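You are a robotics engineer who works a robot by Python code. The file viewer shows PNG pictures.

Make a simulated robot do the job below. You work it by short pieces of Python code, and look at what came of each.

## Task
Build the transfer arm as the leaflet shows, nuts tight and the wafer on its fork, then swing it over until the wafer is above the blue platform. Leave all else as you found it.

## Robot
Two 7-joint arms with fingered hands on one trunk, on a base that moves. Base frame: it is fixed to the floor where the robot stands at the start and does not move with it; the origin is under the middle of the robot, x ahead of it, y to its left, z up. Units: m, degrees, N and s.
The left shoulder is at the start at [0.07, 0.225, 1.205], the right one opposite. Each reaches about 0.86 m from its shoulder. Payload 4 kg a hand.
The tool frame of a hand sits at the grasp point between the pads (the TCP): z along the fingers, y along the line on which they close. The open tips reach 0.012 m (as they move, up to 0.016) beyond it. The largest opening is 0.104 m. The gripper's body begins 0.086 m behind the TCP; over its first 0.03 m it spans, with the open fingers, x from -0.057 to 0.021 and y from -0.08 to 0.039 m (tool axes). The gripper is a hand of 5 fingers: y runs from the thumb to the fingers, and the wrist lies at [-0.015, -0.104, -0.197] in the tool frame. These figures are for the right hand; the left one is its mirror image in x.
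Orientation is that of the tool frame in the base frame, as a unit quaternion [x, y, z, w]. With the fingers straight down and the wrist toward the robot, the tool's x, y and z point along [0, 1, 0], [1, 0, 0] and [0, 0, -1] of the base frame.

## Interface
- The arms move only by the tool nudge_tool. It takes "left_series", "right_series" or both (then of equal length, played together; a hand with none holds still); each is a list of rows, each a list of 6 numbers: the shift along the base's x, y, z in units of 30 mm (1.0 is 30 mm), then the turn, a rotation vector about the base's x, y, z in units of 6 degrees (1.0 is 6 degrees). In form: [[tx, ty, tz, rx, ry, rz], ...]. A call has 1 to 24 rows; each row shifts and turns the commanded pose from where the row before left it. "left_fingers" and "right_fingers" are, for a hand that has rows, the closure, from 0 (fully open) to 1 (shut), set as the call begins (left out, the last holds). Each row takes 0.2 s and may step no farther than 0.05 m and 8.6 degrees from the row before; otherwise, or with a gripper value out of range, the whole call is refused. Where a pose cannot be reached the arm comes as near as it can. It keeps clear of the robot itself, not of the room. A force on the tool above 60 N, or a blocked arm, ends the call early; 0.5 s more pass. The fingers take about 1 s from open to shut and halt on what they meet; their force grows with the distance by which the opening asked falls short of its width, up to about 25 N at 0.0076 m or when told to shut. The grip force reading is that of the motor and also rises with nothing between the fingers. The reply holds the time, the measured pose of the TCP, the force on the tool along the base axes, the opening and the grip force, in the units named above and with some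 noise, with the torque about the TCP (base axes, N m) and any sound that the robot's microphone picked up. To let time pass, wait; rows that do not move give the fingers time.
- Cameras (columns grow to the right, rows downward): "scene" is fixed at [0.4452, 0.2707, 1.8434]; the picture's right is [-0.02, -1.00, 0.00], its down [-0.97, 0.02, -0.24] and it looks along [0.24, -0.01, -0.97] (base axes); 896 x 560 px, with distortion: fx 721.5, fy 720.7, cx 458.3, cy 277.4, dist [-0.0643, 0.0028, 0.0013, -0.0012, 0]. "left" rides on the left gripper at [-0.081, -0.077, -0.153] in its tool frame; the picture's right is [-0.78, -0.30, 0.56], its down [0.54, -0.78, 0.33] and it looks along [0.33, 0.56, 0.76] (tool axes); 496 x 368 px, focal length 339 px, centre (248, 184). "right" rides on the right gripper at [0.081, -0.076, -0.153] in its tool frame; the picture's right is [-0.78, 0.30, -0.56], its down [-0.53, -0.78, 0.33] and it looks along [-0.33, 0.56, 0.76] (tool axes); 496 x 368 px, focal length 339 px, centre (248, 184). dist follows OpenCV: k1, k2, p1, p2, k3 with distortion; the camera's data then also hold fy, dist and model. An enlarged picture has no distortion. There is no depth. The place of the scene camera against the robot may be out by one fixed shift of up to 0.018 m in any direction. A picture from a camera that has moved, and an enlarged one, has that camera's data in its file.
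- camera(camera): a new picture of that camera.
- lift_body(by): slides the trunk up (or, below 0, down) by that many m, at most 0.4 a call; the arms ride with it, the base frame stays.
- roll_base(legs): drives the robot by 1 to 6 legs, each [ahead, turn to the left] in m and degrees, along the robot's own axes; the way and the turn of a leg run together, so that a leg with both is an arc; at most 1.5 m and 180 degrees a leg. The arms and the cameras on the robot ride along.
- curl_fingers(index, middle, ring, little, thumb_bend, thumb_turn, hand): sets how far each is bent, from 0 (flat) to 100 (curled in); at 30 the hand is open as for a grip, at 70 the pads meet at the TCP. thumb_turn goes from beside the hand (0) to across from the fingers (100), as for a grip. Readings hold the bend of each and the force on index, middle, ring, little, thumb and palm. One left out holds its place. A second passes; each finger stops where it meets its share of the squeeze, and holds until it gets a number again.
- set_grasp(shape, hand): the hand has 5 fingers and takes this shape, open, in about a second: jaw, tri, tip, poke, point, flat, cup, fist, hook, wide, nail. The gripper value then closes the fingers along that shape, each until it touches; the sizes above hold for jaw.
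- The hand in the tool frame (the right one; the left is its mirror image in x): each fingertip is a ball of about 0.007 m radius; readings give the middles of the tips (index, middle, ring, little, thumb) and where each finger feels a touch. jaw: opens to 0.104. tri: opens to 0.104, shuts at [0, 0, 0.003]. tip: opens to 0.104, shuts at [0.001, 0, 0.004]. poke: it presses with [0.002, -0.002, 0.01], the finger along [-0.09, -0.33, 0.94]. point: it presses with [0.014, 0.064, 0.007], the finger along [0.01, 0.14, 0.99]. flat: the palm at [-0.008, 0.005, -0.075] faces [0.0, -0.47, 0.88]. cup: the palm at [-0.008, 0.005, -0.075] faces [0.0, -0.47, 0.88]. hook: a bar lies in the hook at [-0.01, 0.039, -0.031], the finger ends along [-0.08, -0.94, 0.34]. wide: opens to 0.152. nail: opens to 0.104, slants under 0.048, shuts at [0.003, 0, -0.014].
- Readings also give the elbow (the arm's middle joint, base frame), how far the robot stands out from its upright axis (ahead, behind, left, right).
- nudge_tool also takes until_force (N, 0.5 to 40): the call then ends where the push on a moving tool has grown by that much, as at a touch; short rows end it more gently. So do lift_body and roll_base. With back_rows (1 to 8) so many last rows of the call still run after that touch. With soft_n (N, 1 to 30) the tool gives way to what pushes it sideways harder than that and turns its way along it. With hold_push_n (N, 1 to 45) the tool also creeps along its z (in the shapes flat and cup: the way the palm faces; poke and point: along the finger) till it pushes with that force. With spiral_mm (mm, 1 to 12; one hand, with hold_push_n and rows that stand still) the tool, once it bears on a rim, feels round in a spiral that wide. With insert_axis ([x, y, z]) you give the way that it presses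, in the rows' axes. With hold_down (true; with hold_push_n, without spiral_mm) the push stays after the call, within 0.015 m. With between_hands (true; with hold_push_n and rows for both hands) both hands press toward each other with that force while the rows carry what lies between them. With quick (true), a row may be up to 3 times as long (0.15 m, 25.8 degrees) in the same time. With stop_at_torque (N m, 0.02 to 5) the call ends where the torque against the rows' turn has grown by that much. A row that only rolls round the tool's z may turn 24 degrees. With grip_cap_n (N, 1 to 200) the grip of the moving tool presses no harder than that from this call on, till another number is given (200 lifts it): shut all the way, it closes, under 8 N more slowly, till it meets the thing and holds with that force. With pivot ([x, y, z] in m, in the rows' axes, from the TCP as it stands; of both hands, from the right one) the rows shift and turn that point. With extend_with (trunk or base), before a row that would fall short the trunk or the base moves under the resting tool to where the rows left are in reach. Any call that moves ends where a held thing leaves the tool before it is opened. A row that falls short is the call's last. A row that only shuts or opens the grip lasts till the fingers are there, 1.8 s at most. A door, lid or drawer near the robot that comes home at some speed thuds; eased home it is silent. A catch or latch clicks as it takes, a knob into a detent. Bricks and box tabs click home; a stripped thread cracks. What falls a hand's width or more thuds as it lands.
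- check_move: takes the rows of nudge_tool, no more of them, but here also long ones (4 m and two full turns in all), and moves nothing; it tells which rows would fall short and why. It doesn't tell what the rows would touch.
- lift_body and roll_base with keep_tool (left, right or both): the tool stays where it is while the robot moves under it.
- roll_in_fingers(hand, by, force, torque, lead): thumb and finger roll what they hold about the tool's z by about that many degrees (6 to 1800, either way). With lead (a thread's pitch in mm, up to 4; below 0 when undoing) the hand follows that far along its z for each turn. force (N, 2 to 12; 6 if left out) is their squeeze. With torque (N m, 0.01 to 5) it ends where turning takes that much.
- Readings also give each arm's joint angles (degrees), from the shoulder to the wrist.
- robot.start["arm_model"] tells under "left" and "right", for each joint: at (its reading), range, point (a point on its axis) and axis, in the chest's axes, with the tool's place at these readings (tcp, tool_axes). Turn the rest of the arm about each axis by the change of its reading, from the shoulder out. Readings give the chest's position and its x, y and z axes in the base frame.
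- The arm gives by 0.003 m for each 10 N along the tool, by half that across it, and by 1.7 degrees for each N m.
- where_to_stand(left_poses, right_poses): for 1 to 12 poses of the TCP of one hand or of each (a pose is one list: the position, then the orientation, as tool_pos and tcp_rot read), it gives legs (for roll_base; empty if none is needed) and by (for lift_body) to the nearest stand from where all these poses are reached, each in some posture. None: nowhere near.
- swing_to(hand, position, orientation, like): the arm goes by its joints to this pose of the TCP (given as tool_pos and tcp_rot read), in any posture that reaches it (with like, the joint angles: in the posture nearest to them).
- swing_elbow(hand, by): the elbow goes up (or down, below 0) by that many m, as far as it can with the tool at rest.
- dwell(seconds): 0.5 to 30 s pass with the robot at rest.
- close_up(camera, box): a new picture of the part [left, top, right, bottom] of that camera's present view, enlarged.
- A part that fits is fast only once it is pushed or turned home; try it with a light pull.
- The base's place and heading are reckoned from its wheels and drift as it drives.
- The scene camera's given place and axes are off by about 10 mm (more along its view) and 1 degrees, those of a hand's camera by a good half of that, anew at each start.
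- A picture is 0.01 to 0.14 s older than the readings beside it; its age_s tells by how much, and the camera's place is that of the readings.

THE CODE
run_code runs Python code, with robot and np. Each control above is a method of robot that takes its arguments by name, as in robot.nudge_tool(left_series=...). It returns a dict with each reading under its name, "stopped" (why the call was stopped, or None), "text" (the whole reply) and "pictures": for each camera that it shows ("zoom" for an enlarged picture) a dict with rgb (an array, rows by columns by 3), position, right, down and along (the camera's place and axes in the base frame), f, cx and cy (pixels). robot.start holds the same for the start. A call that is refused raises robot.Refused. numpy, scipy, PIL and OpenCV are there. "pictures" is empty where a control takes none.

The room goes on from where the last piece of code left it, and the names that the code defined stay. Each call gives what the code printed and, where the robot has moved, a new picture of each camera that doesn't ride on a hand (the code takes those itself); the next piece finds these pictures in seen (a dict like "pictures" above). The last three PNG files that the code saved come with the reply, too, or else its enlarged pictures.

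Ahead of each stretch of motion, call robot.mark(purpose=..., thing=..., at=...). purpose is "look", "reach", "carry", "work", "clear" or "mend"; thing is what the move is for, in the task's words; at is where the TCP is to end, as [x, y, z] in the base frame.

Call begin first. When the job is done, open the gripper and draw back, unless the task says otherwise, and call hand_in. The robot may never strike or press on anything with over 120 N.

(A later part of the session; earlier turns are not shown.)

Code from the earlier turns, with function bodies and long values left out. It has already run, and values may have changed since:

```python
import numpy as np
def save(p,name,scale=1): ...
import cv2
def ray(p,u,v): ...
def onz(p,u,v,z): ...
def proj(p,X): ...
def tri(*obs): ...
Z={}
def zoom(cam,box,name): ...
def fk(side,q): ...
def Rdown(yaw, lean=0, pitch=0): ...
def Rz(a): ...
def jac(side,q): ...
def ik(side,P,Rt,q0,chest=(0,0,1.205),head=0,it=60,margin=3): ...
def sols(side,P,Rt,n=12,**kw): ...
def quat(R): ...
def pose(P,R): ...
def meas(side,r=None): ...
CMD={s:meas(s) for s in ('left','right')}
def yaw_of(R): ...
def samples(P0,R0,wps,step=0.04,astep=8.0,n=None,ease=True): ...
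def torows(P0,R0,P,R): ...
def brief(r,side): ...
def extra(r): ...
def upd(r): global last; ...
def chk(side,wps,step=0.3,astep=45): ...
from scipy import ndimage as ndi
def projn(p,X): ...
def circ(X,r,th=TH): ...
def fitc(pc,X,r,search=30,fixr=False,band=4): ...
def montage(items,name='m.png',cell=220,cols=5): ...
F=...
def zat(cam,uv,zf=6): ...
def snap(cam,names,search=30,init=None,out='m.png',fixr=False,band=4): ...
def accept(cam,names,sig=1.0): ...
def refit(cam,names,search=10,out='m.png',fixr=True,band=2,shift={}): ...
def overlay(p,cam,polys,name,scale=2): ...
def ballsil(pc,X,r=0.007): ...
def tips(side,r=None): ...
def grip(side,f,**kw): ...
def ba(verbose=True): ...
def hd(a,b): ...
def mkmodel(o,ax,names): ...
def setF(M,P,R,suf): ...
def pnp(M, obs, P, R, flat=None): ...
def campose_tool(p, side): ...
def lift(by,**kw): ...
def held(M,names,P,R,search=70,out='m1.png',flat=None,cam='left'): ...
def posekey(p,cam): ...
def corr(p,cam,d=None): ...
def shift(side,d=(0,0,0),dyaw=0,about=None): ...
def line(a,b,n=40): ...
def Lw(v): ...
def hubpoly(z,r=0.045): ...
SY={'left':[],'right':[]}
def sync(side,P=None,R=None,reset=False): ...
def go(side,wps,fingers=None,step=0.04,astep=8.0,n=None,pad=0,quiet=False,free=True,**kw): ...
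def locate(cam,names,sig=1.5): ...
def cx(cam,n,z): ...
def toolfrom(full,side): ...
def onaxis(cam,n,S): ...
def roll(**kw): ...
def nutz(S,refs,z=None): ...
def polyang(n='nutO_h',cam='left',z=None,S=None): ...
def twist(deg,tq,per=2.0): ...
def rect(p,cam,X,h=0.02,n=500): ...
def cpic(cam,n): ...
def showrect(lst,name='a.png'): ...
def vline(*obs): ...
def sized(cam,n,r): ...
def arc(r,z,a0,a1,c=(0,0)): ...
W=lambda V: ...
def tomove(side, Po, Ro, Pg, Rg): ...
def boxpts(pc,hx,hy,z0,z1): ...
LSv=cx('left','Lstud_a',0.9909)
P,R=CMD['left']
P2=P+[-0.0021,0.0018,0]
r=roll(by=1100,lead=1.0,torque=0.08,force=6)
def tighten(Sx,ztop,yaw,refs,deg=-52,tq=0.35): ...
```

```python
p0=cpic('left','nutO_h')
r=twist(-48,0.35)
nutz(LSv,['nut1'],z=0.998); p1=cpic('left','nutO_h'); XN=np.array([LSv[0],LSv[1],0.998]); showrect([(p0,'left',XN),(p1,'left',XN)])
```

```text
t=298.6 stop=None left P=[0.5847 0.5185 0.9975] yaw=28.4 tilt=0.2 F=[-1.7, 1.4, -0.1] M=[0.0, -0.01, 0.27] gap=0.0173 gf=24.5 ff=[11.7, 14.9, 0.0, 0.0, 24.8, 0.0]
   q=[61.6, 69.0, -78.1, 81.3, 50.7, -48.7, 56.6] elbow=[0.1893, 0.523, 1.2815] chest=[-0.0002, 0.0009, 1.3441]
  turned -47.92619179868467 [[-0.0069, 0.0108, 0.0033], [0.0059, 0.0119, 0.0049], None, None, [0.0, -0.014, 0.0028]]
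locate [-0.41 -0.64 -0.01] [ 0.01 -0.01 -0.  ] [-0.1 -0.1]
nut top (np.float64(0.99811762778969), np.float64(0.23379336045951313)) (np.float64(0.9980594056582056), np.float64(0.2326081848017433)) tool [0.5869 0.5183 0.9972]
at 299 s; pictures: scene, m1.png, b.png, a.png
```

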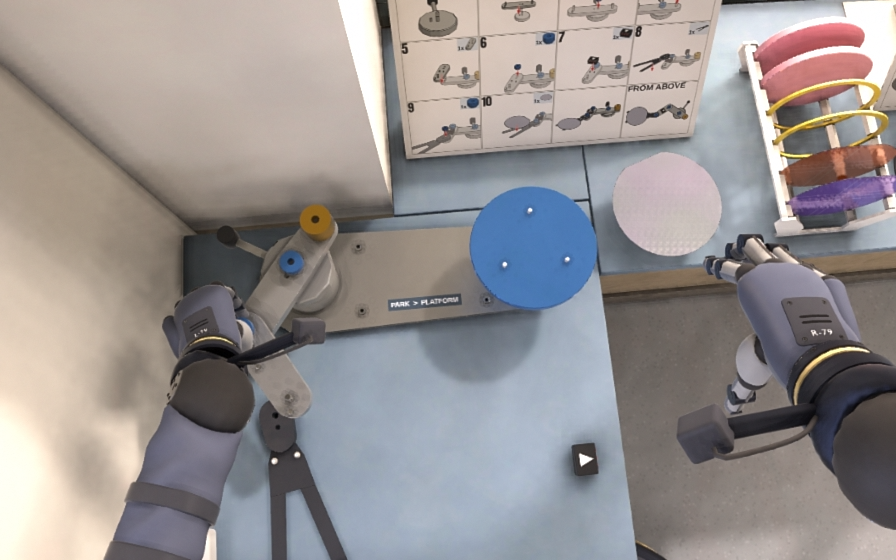

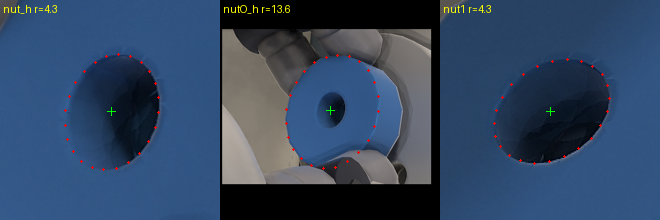

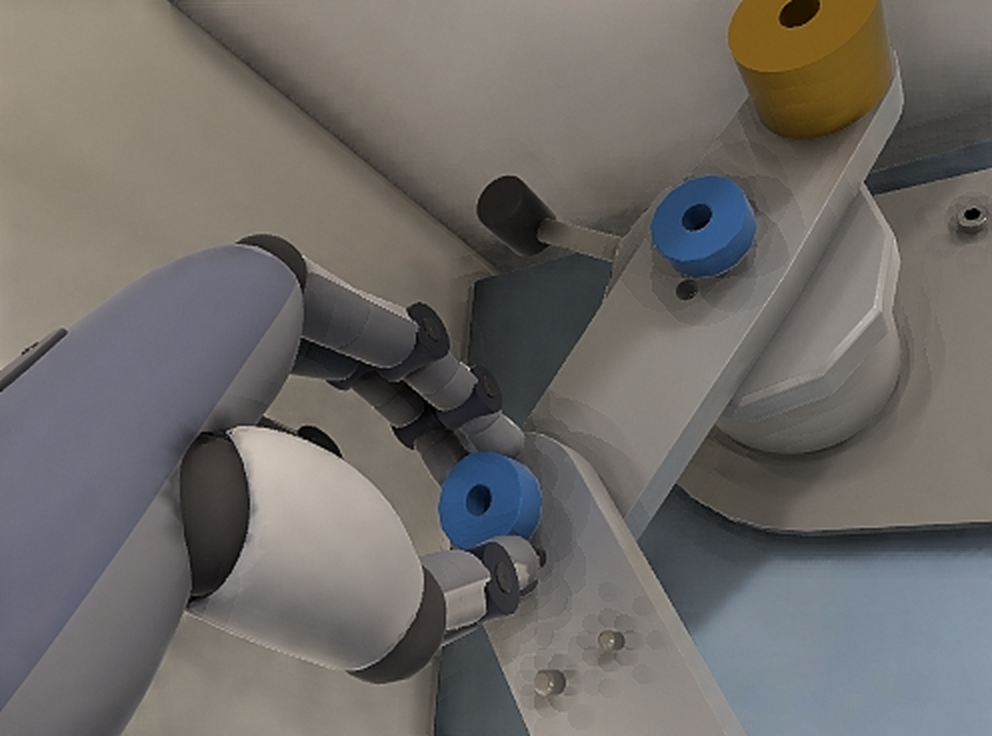

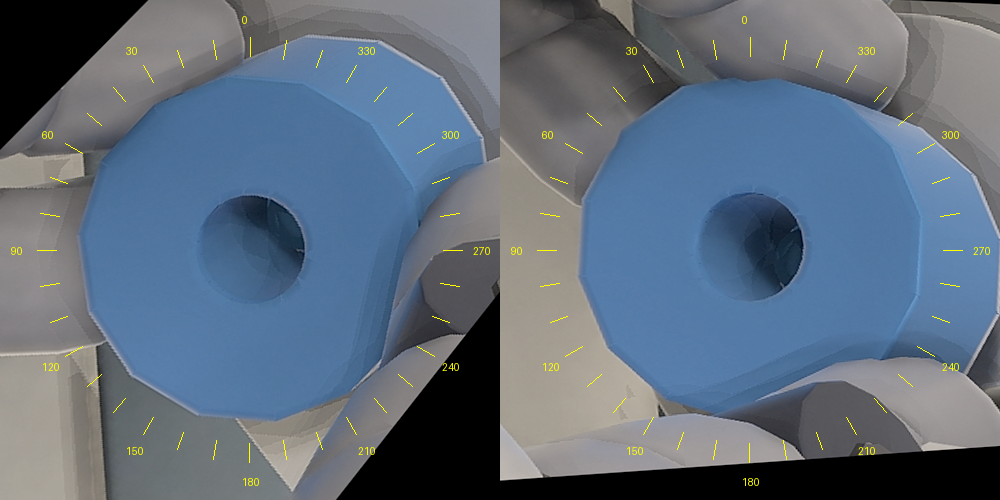

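```python
r=twist(-13,0.12,per=1.6)
nutz(LSv,['nut1'],z=0.998); p2=cpic('left','nutO_h'); showrect([(p1,'left',XN),(p2,'left',XN)])
print(r['stands out'],r['left_fingertips'])
```

```text
t=300.6 stop=None left P=[0.5864 0.5199 0.9975] yaw=15.7 tilt=0.2 F=[-0.4, 2.2, -0.5] M=[0.02, 0.05, 0.31] gap=0.0174 gf=24.8 ff=[11.5, 15.6, 0.0, 0.0, 25.4, 0.1]
   q=[61.3, 70.5, -78.2, 79.1, 61.2, -40.6, 37.0] elbow=[0.1845, 0.5319, 1.2842] chest=[-0.0001, 0.0006, 1.3441]
  turned -12.719486608046076 [[-0.0072, 0.0123, 0.0038], [0.0067, 0.0108, 0.0044], None, None, [-0.0015, -0.0143, 0.0031]]
locate [0.02 0.27 0.06] [-0.01  0.    0.  ] [0.  0.1]
nut top (np.float64(0.9981933598800148), np.float64(0.36257434057981036)) (np.float64(0.9981010767004035), np.float64(0.30180808236186774)) tool [0.587  0.5189 0.9966]
[0.637, 0.27, 0.593, 0.326] [[-0.0096, 0.0152, 0.0043], [0.0089, 0.015, 0.0048], [0.0252, -0.0038, -0.0651], [0.0362, -0.005, -0.0715], [-0.0007, -0.0189, 0.0033]]
at 301 s; pictures: scene, m1.png, b.png, a.png
```

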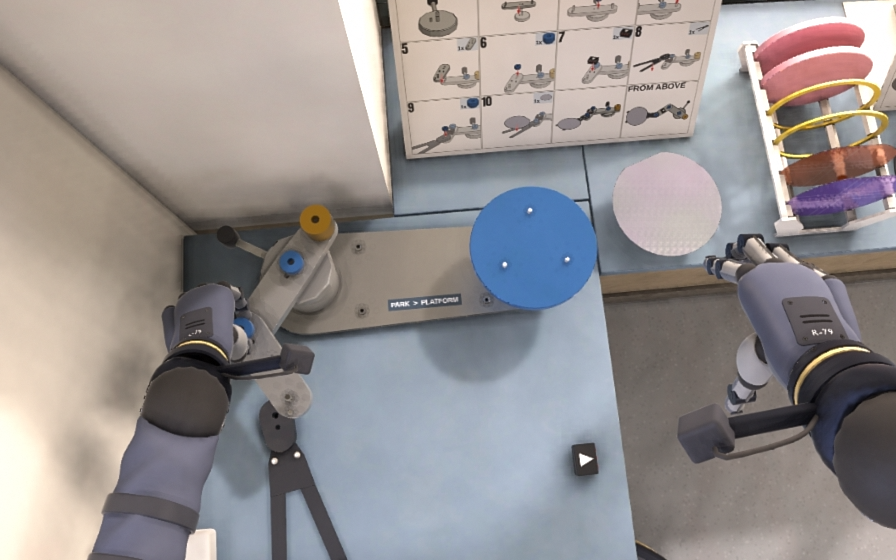

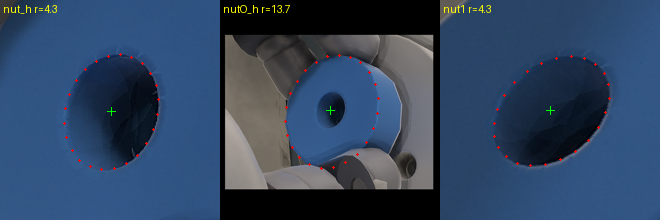

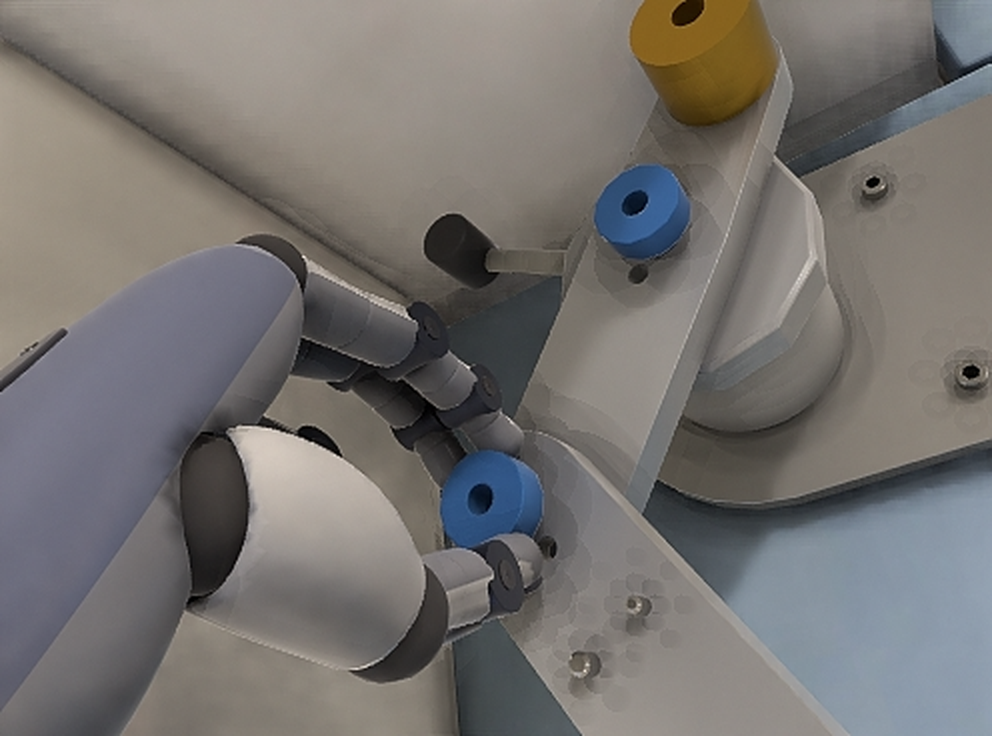

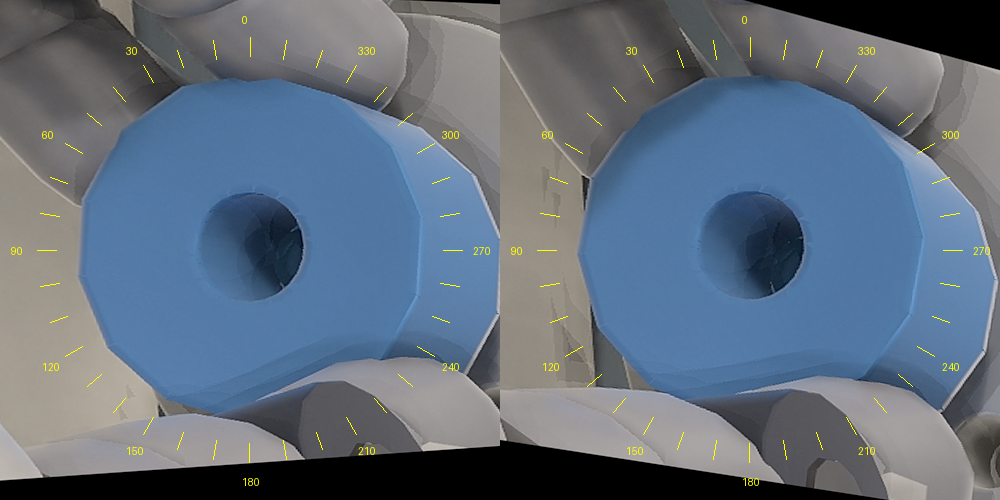

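```python
r=twist(-9,0.1,per=1.5)
r=upd(robot.dwell(seconds=0.5)); print(r['left_moment'],r['left_fingertips'],r['stands out'])
nutz(LSv,['nut1'],z=0.998); p3=cpic('left','nutO_h'); showrect([(p2,'left',XN),(p3,'left',XN)])
```

```text
t=302.0 stop=None left P=[0.5864 0.5196 0.9974] yaw=6.6 tilt=0.4 F=[-1.8, 1.4, 0.4] M=[0.05, 0.01, 0.32] gap=0.0174 gf=25.1 ff=[10.3, 15.9, 0.0, 0.0, 25.0, 0.0]
   q=[60.9, 70.9, -77.8, 76.7, 71.8, -36.8, 20.0] elbow=[0.1814, 0.5318, 1.2848] chest=[-0.0004, 0.0007, 1.3441]
  turned -9.03995142688222 [[-0.0058, 0.0123, 0.0037], [0.0081, 0.0108, 0.0036], None, None, [-0.0022, -0.0143, 0.0034]]
[0.02, 0.01, 0.33] [[-0.0096, 0.0152, 0.0043], [0.0094, 0.0134, 0.0032], [0.0252, -0.0038, -0.0651], [0.0362, -0.005, -0.0715], [-0.0023, -0.0193, 0.0034]] [0.639, 0.27, 0.593, 0.326]
locate [ 0.72 -0.28 -0.14] [0.01 0.01 0.  ] [ 0.1 -0.1]
nut top (np.float64(0.9982995823739912), np.float64(0.16318880765996702)) (np.float64(0.9982481295833809), np.float64(0.46783581104413374)) tool [0.5867 0.5183 0.9969]
at 303 s; pictures: scene, m1.png, b.png, a.png
```

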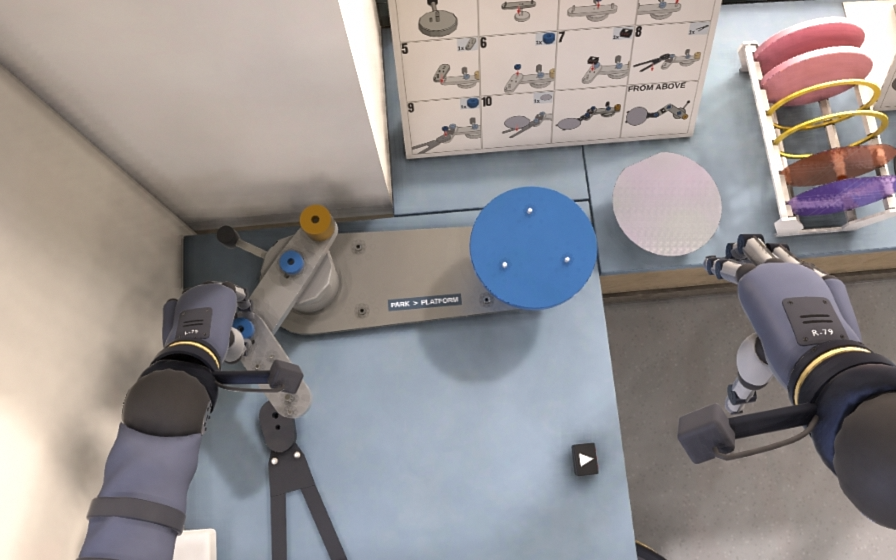

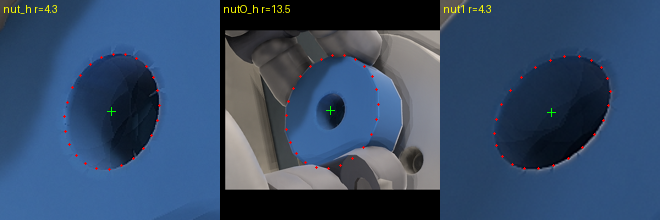

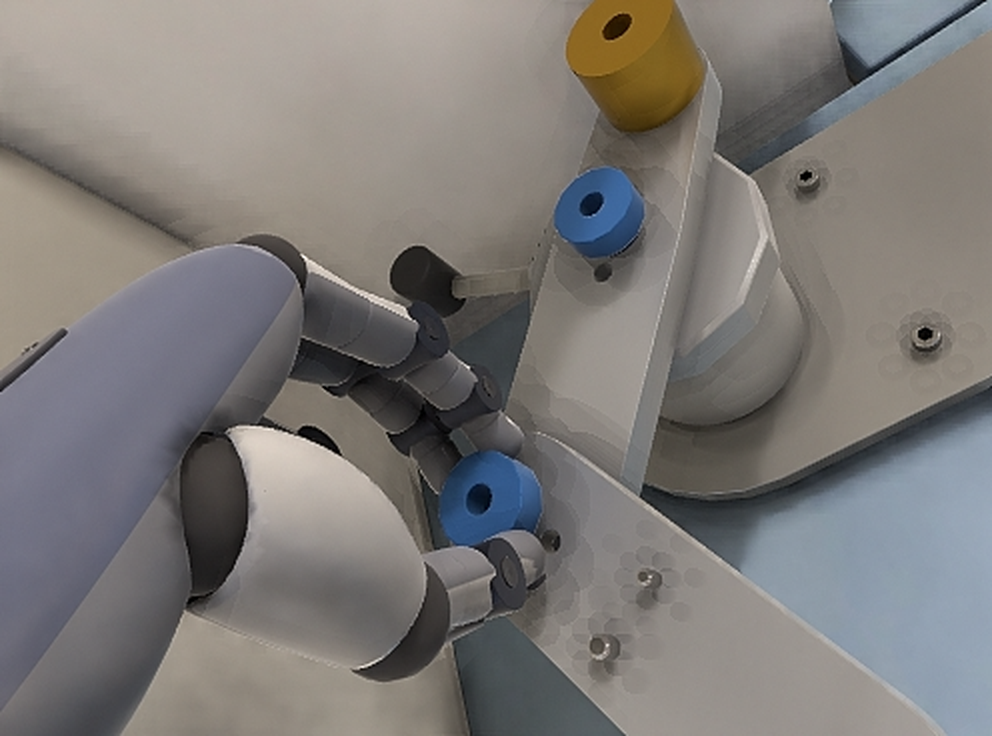

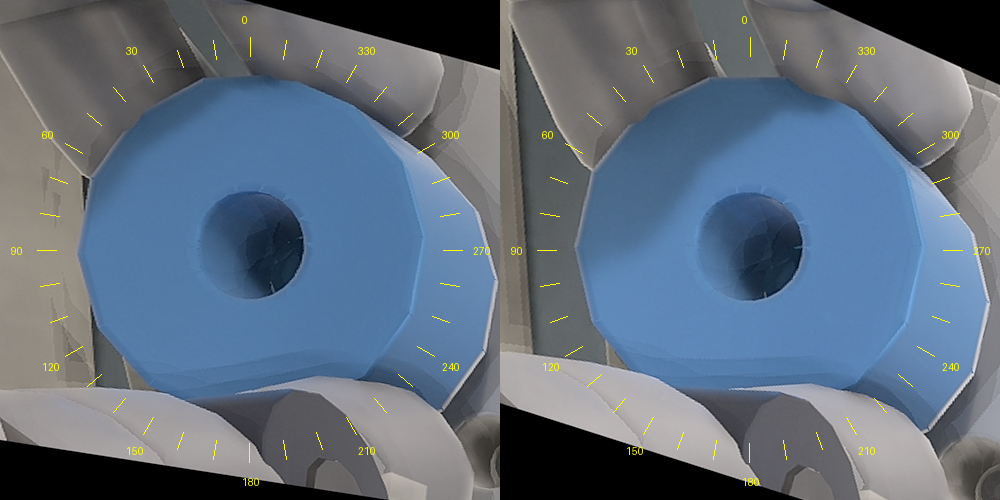

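```python
r=grip('left',0.64)
Rg=Rdown(52); G=LSv-0.0002*Rg[:,1]
CMD['left']=(np.array([0.5861,0.5188,0.9972]),meas('left')[1]); SY['left']=[]
r=go('left',[([G[0],G[1],0.9962],Rg)],astep=8,until_force=4)
r=grip('left',1.0); print(r.get('left_touch'))
r=upd(robot.dwell(seconds=0.5)); print(r['left_grasp_force'],r['left_moment'])
r=twist(-22,0.38,per=1.5)
nutz(LSv,['nut1'],z=0.998); p4=cpic('left','nutO_h'); showrect([(p3,'left',XN),(p4,'left',XN)]); print(r['left_fingertips'])
```

```text
t=304.0 stop=None left P=[0.587  0.5186 0.9977] yaw=6.2 tilt=0.5 F=[0.1, -0.3, 0.3] M=[0.01, 0.0, 0.03] gap=0.0373 gf=0.1 ff=[0.0, 0.1, 0.0, 0.0, 0.0, 0.1]
   q=[60.9, 70.8, -77.8, 76.5, 72.5, -36.7, 18.9] elbow=[0.1814, 0.5318, 1.2848] chest=[0.0003, 0.0006, 1.3457]
   tips [[-0.0089, 0.0257, 0.0041], [0.0085, 0.0262, 0.0044], [0.0245, -0.0063, -0.0564], [0.0368, -0.0084, -0.0624], [-0.0002, -0.0265, 0.0025]]
t=305.8 stop=None left P=[0.5862 0.5178 0.9966] yaw=51.8 tilt=0.6 F=[-0.4, 0.5, 0.0] M=[0.01, 0.03, 0.0] gap=0.0373 gf=0.0 ff=[0.1, 0.1, 0.0, 0.1, 0.0, 0.1]
   q=[62.3, 64.0, -77.3, 80.9, 42.5, -65.7, 81.6] elbow=[0.2153, 0.5143, 1.2738] chest=[0.0007, 0.0003, 1.346]
t=306.9 stop=None left P=[0.5855 0.5176 0.9958] yaw=51.8 tilt=0.4 F=[0.2, 0.5, 0.6] M=[0.04, 0.0, 0.03] gap=0.0204 gf=17.5 ff=[5.2, 7.8, 0.0, 0.1, 11.7, 0.1]
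   q=[62.3, 64.0, -77.4, 80.8, 42.5, -65.7, 81.5] elbow=[0.2153, 0.5143, 1.2738] chest=[0.0008, 0.0007, 1.3459]
   tips [[-0.0084, 0.016, 0.0039], [0.0091, 0.018, 0.0043], [0.0252, -0.0068, -0.0574], [0.0361, -0.0077, -0.0625], [-0.0002, -0.0171, 0.0032]]
[[-0.0069, 0.0125, 0.0039], [0.007, 0.0135, 0.0041], None, None, [0.0006, -0.0127, 0.0035]]
16.7 [0.0, -0.02, 0.02]
t=311.6 stop=None left P=[0.5852 0.5186 0.997 ] yaw=30.7 tilt=0.4 F=[-0.3, 2.1, 0.6] M=[0.04, -0.04, 0.36] gap=0.0175 gf=24.6 ff=[11.0, 21.2, 0.0, 0.1, 26.2, 0.0]
   q=[61.0, 68.5, -77.2, 81.4, 49.6, -50.6, 58.9] elbow=[0.1941, 0.528, 1.2817] chest=[0.0003, 0.0008, 1.346]
  turned -21.1584426934396 [[-0.0067, 0.0119, 0.0036], [0.0072, 0.0131, 0.004], None, None, [-0.0019, -0.0124, 0.0032]]
locate [ 0.45  0.37 -0.04] [-0.01  0.01  0.  ] [0.1 0.1]
nut top (np.float64(0.9978416324960807), np.float64(0.18119222101849153)) (np.float64(0.9978848331816538), np.float64(0.237816962420817)) tool [0.5862 0.5173 0.9962]
[[-0.008, 0.0157, 0.004], [0.0088, 0.0165, 0.0034], [0.0245, -0.0039, -0.0661], [0.0369, -0.0046, -0.0707], [-0.0038, -0.017, 0.0036]]
at 312 s; pictures: scene, m1.png, b.png, a.png
```

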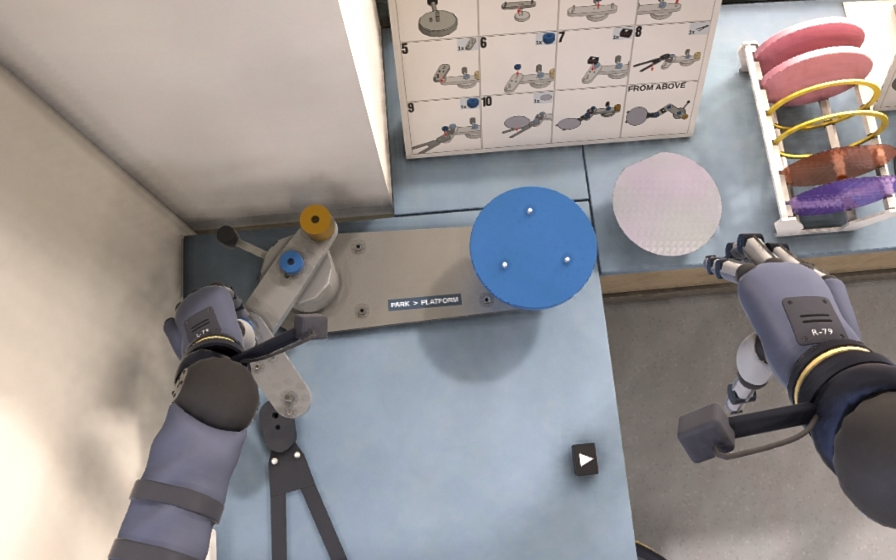

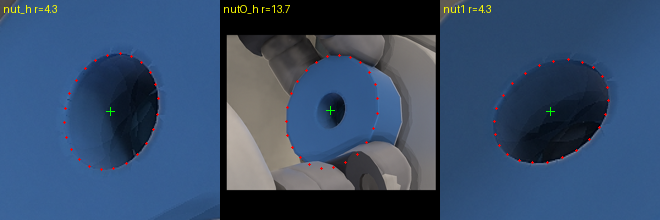

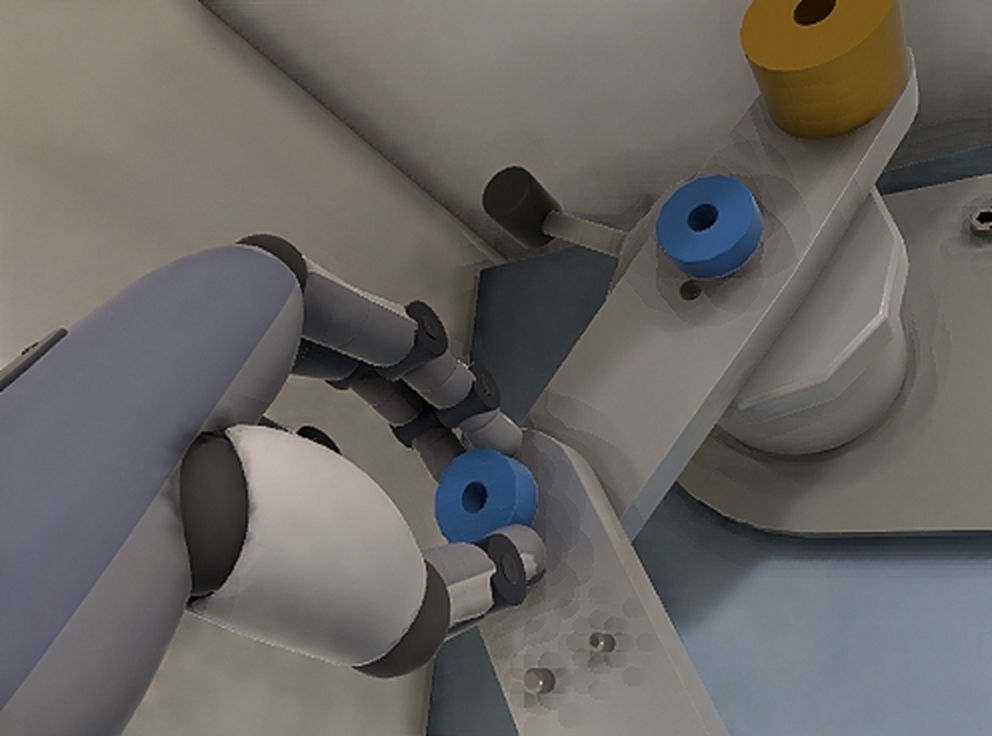

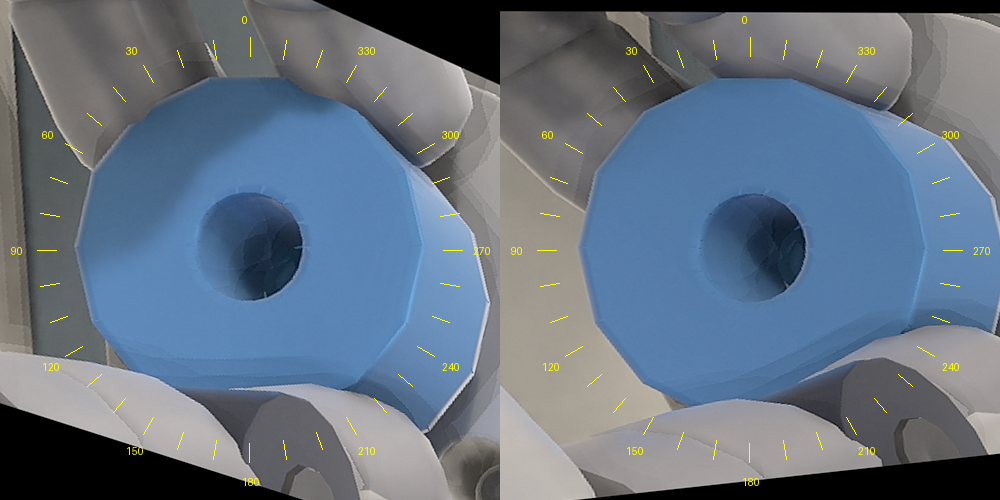

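```python
S=F['hubstud'][0].copy()
def arcwps(side,deg,n,extra_yaw=0,turn=True):
    P,R=CMD[side]; C=np.array([S[0],S[1],P[2]]); return [(C+Rz(deg*k/n)@(P-C),Rz((deg*turn+extra_yaw)*k/n)@R) for k in range(1,n+1)]
CMD['left']=(np.array([0.5858,0.5179,0.9965]),meas('left')[1]); SY['left']=[]
wps=arcwps('left',35,7,extra_yaw=3)
robot.mark(purpose='work',thing='transfer arm',at=list(map(float,wps[-1][0])))
r=go('left',wps,fingers=1.0,step=0.006,astep=4,grip_cap_n=10,until_force=14,free=False)
print(r['text'].split('\n')[-2:])
full=robot.camera(camera='left')['pictures']['left']; save(full,'b.png',2)
```

```text
t=314.7 stop=None left P=[0.571  0.4594 0.9972] yaw=68.2 tilt=0.3 F=[-0.3, 3.3, 0.8] M=[0.07, -0.02, 0.08] gap=0.0206 gf=10.0 ff=[5.5, 9.5, 0.0, 0.0, 8.4, 0.0]
   q=[62.0, 57.9, -76.5, 86.5, 39.2, -84.7, 101.9] elbow=[0.2382, 0.4921, 1.2602] chest=[0.0005, 0.0017, 1.3457]
   touch [[-0.0058, 0.0131, 0.0036], [0.0073, 0.0137, 0.0054], None, None, [0.0004, -0.012, 0.0022]]
['chest position: [0.0005, 0.0017, 1.3457]', 'chest axes: [[1.0, 0.0, -0.0001], [0.0, 1.0, -0.0006], [0.0001, 0.0006, 1.0]]']
at 315 s; pictures: scene, b.png
```

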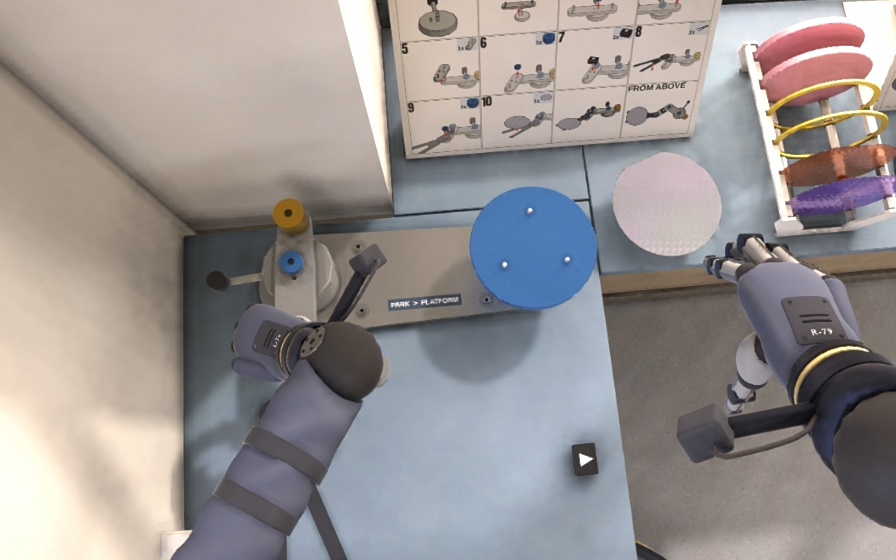

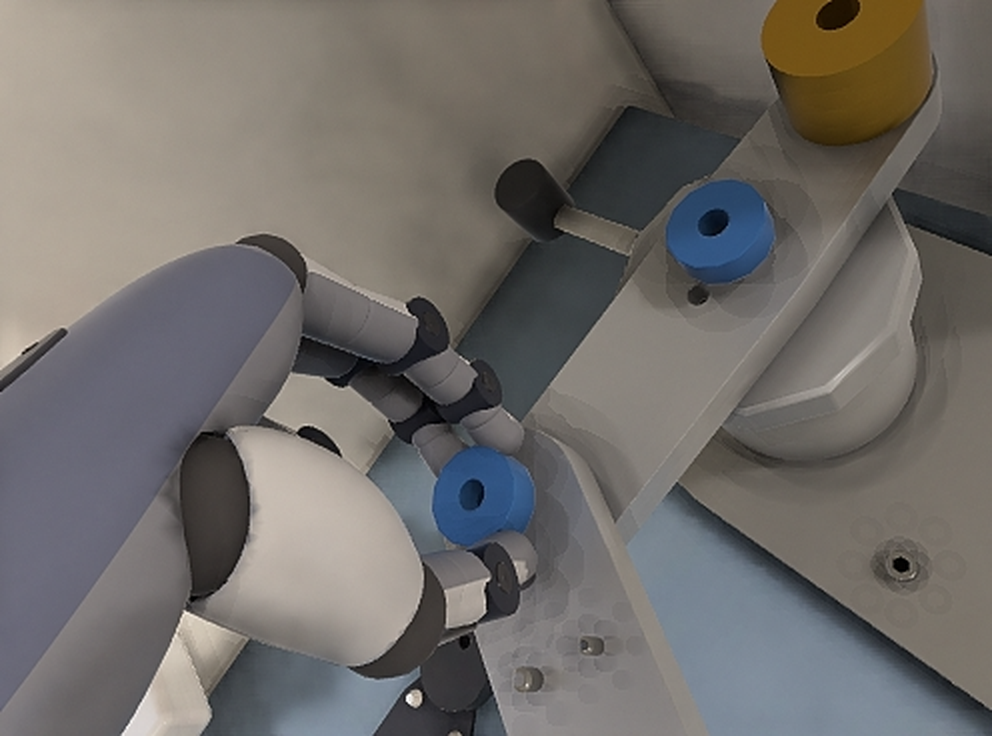

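```python
robot.mark(purpose='clear',thing='nut',at=[0.565,0.445,1.03])
r=grip('left',0.5); sync('left',reset=True)
def trifit(p,pts):
    # sub-pixel corners of the white arrow
    g=p['rgb'].astype(float).min(2); c=np.mean(pts,0).astype(int); thr=(g[c[1],c[0]]+60)/2
    m=(g>thr); lab,_=ndi.label(m); m=lab==lab[c[1],c[0]]
    cn=max(cv2.findContours(m.astype(np.uint8),cv2.RETR_EXTERNAL,cv2.CHAIN_APPROX_NONE)[0],key=len)[:,0].astype(float)
    L=[]
    for i in range(3):
        a,b=np.array(pts[i],float),np.array(pts[(i+1)%3],float); t=(b-a)/np.linalg.norm(b-a); n=np.array([-t[1],t[0]]); n*=np.sign(n@(a-np.mean(pts,0)))
        s=(cn-a)@t/np.linalg.norm(b-a); k=(s>.15)&(s<.85)&(np.abs((cn-a)@n)<max(6,0.08*np.linalg.norm(b-a)))
        q=cn[k]; mu=q.mean(0); n2=np.linalg.svd(q-mu)[2][1]; n2*=np.sign(n2@n); L.append((n2,n2@mu+0.5))
    return [np.linalg.solve([L[i-1][0],L[i][0]],[L[i-1][1],L[i][1]]) for i in range(3)]
T={'Ssens':('scene',[(448,156),(384,133),(392,191)]),'L3sens':('left',[(259,150),(160,142),(171,227)]),'L2sens':('left',[(459,153),(319,138),(347,229)])}
TT={k:trifit(Z[k],v[1]) for k,v in T.items()}; print(TT)
V=[]
for i in range(3):
    X,e=tri(*[(corr(Z[k],T[k][0]),*TT[k][i]) for k in T]); V.append(X); print(X,np.round(e,4))
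V=np.array(V); zs=V[:,2].mean(); ax=V[0]-(V[1]+V[2])/2; print(np.degrees(np.arctan2(ax[1],ax[0])),np.degrees(np.arctan2(*(V[1]-V[2])[[1,0]]))-90,np.linalg.norm(ax),np.linalg.norm(V[1]-V[2]))
ps=corr(Z['Ssens'],'scene'); Cn=np.array([onz(ps,u,v,zs-0.0005) for u,v in [(357,91),(456,82),(474,228),(375,238)]]); print(Cn,Cn.mean(0),[np.linalg.norm(Cn[i]-Cn[i-1]) for i in range(4)])
```

```text
t=317.0 stop=None left P=[0.5713 0.4595 0.9969] yaw=68.1 tilt=0.5 F=[0.4, -0.3, -0.7] M=[0.0, -0.01, -0.01] gap=0.0518 gf=0.1 ff=[0.0, 0.0, 0.0, 0.0, 0.1, 0.1]
   q=[61.9, 58.0, -76.4, 86.4, 39.4, -84.4, 101.6] elbow=[0.2403, 0.4976, 1.2602] chest=[0.0006, 0.0012, 1.3457]
   tips [[-0.0095, 0.0327, 0.0036], [0.0088, 0.033, 0.0043], [0.0244, -0.0067, -0.055], [0.0359, -0.0081, -0.0613], [0.0007, -0.034, 0.0032]]
{'Ssens': [array([449.0833, 156.0015]), array([383.7357, 132.1661]), array([391.4285, 192.0373])], 'L3sens': [array([258.9978, 149.3023]), array([159.1544, 141.6873]), array([170.248 , 227.1393])], 'L2sens': [array([458.8834, 152.665 ]), array([317.6707, 137.0349]), array([347.0603, 228.6975])]}
[0.4278 0.095  0.8799] [0.0003 0.0003 0.0004]
[0.4346 0.1126 0.8799] [0.0003 0.0003 0.0005]
[0.4186 0.1115 0.8799] [0.0003 0.0003 0.0004]
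-86.06703156470996 -86.03542885853813 0.017082165136875247 0.01610410581195889
[[0.4462 0.1193 0.8794]
 [0.448  0.0916 0.8794]
 [0.4087 0.0894 0.8794]
 [0.4067 0.1169 0.8794]] [0.4274 0.1043 0.8794] [np.float64(0.03959229650192079), np.float64(0.0277898168310511), np.float64(0.03935771629774178), np.float64(0.027540095458284234)]
at 317 s; pictures: scene
```

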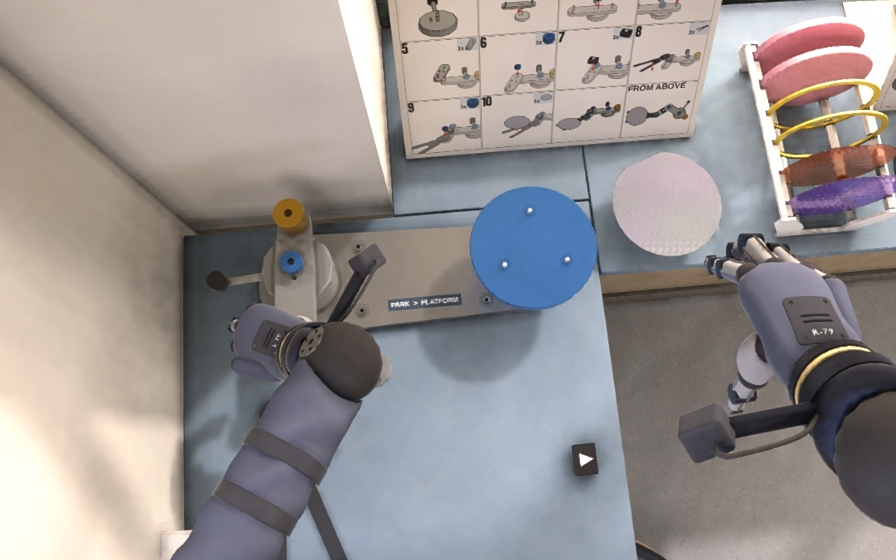

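```python
p=zoom('scene',[645,98,685,123],'t'); save(p,'a.png')
p=zoom('scene',[580,52,620,87],'t'); save(p,'b.png')
SC=Cn.mean(0); SC[2]=0.8799; aSe=-86.05
MSe={'t%d'%i:Rz(aSe).T@(V[i]-SC) for i in range(3)}; print(MSe)
P,R=CMD['left']
r=go('left',[([P[0]-0.001,P[1]-0.003,1.025],Rdown(66))],step=0.017,quiet=True)
robot.mark(purpose='reach',thing='sensor',at=[SC[0],SC[1],0.877])
r=go('left',[([0.51,0.29,1.03],Rdown(35)),([SC[0]+0.002,SC[1]+0.004,0.93],Rdown(aSe+90))],fingers=0.45,step=0.044,pad=1)
full=robot.camera(camera='left')['pictures']['left']; save(full,'c.png',2)
```

```text
{'t0': array([ 0.0093, -0.0003,  0.    ]), 't1': array([-0.0078,  0.0078, -0.    ]), 't2': array([-0.0078, -0.0083,  0.    ])}
t=320.8 stop=None left P=[0.429  0.1071 0.9291] yaw=3.6 tilt=0.2 F=[-0.1, -0.4, -0.8] M=[-0.01, 0.02, 0.0] gap=0.0566 gf=0.2 ff=[0.0, 0.1, 0.1, 0.1, 0.0, 0.1]
   q=[54.0, 39.3, -95.1, 120.9, 14.1, -83.1, 94.6] elbow=[0.2849, 0.4168, 1.1853] chest=[-0.0002, 0.0001, 1.3444]
at 321 s; pictures: scene, t.png, b.png, c.png
```

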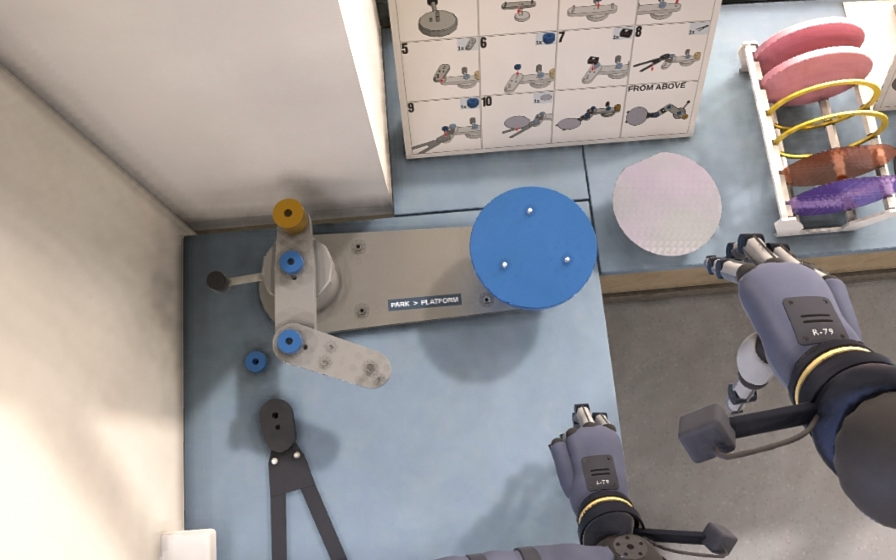

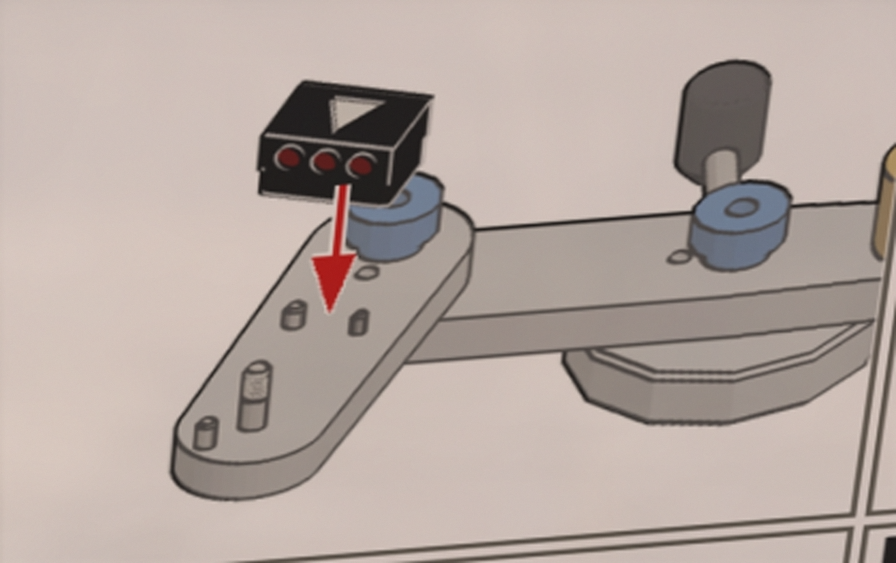

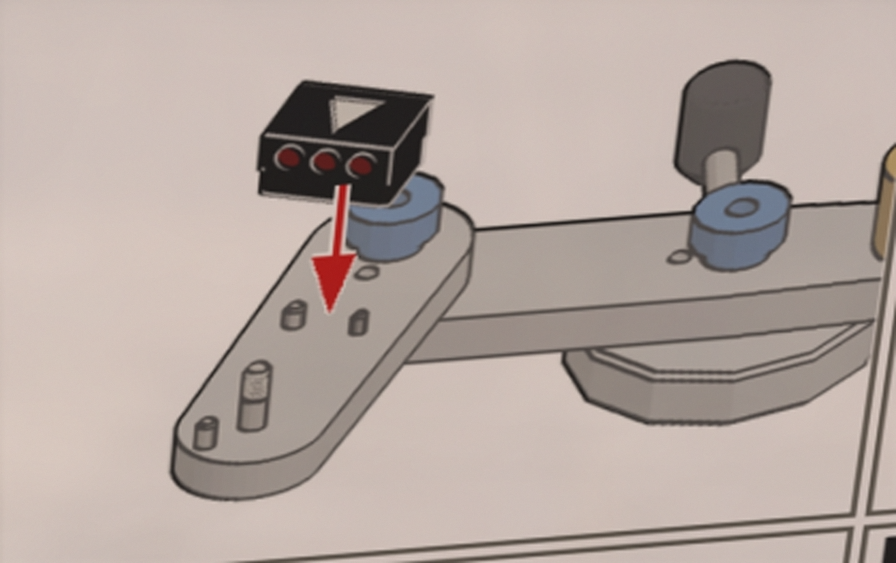

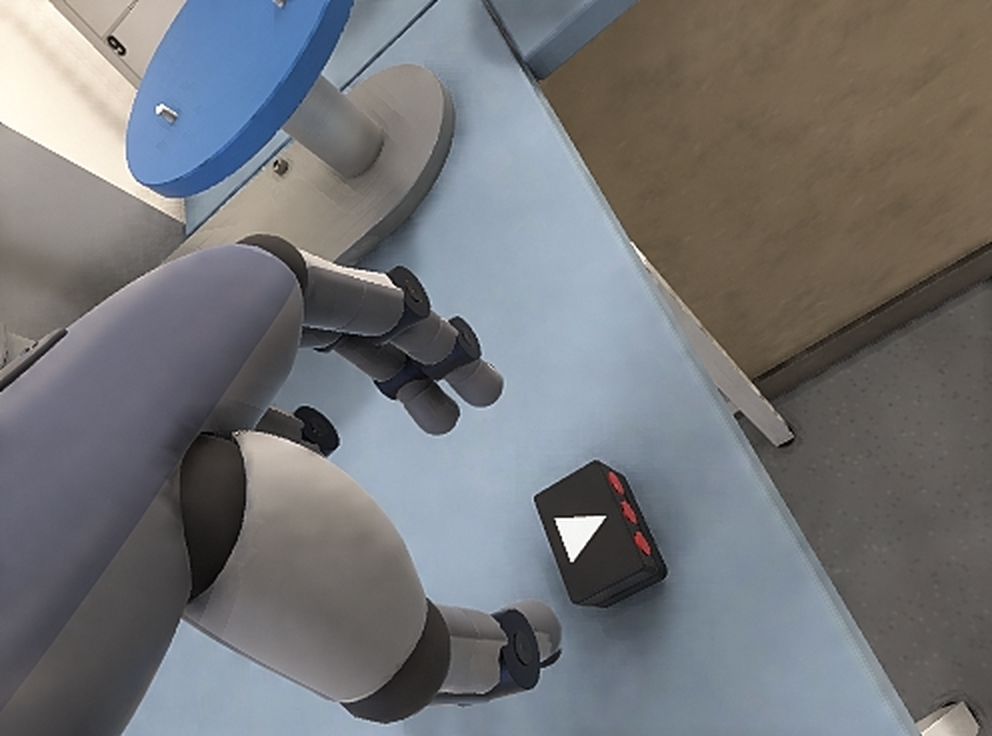

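```python
def armF(th,suf):
    # features of the built arm with the hub turned th degrees from park
    C=np.array([S[0],S[1],0]); 
    for n in ['Lstud','Sstud','Spin','Sp1','Sp2','Ssm']: F[n+suf]=[C+Rz(th)@(F[n+'_a'][0]-C),F[n+'_a'][1]]
    for n in ['cw1','knob']: F[n+suf]=[C+Rz(th)@(F[n][0]-C),F[n][1]]
    F['nut2'+suf]=[F['Lstud'+suf][0]*[1,1,0]+[0,0,0.998],0.0045]
armF(34.7,'_b')
snap('scene',['nut2_b','Sstud_b','Spin_b','Sp1_b','Sp2_b','cw1_b','nut1'],search=14,out='m2.png',band=2,fixr=True)
for n in ['nut2_b','Sstud_b','Spin_b','Sp1_b','Sp2_b','cw1_b','nut1']: print(n,cx('scene',n,F[n][0][2]),F[n][0])
Rg=Rdown(aSe+90)
r=go('left',[([SC[0],SC[1],0.893],Rg),([SC[0],SC[1],0.8765],Rg)],step=0.014,pad=1)
r=grip('left',1.0,grip_cap_n=15); print(r.get('left_touch'))
full=robot.camera(camera='left')['pictures']['left']; save(full,'c.png',2)
```

```text
nut2_b [0.5703 0.4603 0.998 ] [0.5703 0.4607 0.998 ]
Sstud_b [0.5375 0.3666 1.003 ] [0.5392 0.3648 1.003 ]
Spin_b [0.5252 0.3577 0.9899] [0.5264 0.3557 0.9899]
Sp1_b [0.5443 0.4191 0.9868] [0.5463 0.4197 0.9868]
Sp2_b [0.5635 0.4126 0.9868] [0.5653 0.4135 0.9868]
cw1_b [0.7274 0.4673 0.9965] [0.7273 0.4673 0.9965]
nut1 [0.6697 0.4646 0.984 ] [0.6699 0.4651 0.984 ]
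t=322.2 stop=None left P=[0.4273 0.1043 0.8771] yaw=3.6 tilt=0.1 F=[-0.8, 0.0, -0.6] M=[-0.01, -0.02, 0.02] gap=0.0566 gf=0.0 ff=[0.1, 0.0, 0.1, 0.0, 0.0, 0.0]
   q=[49.7, 36.9, -97.7, 113.3, 8.6, -77.7, 96.9] elbow=[0.2808, 0.4079, 1.1637] chest=[-0.0002, 0.0, 1.344]
t=323.5 stop=None left P=[0.4273 0.1045 0.877 ] yaw=3.6 tilt=0.1 F=[-0.7, -0.4, -0.1] M=[0.02, -0.04, 0.0] gap=0.0363 gf=14.5 ff=[3.9, 3.4, 0.0, 0.1, 7.4, 0.0]
   q=[49.6, 36.9, -97.7, 113.3, 8.5, -77.7, 96.9] elbow=[0.2808, 0.4079, 1.1637] chest=[-0.0002, 0.0, 1.344]
   tips [[-0.0095, 0.0238, 0.0038], [0.0089, 0.0243, 0.0043], [0.0249, -0.0071, -0.0569], [0.0369, -0.0079, -0.063], [-0.0002, -0.0264, 0.0037]]
[[-0.0085, 0.0187, 0.0039], [0.0094, 0.018, 0.0041], None, None, [0.0006, -0.0206, 0.0031]]
at 324 s; pictures: scene, m2.png, c.png
```

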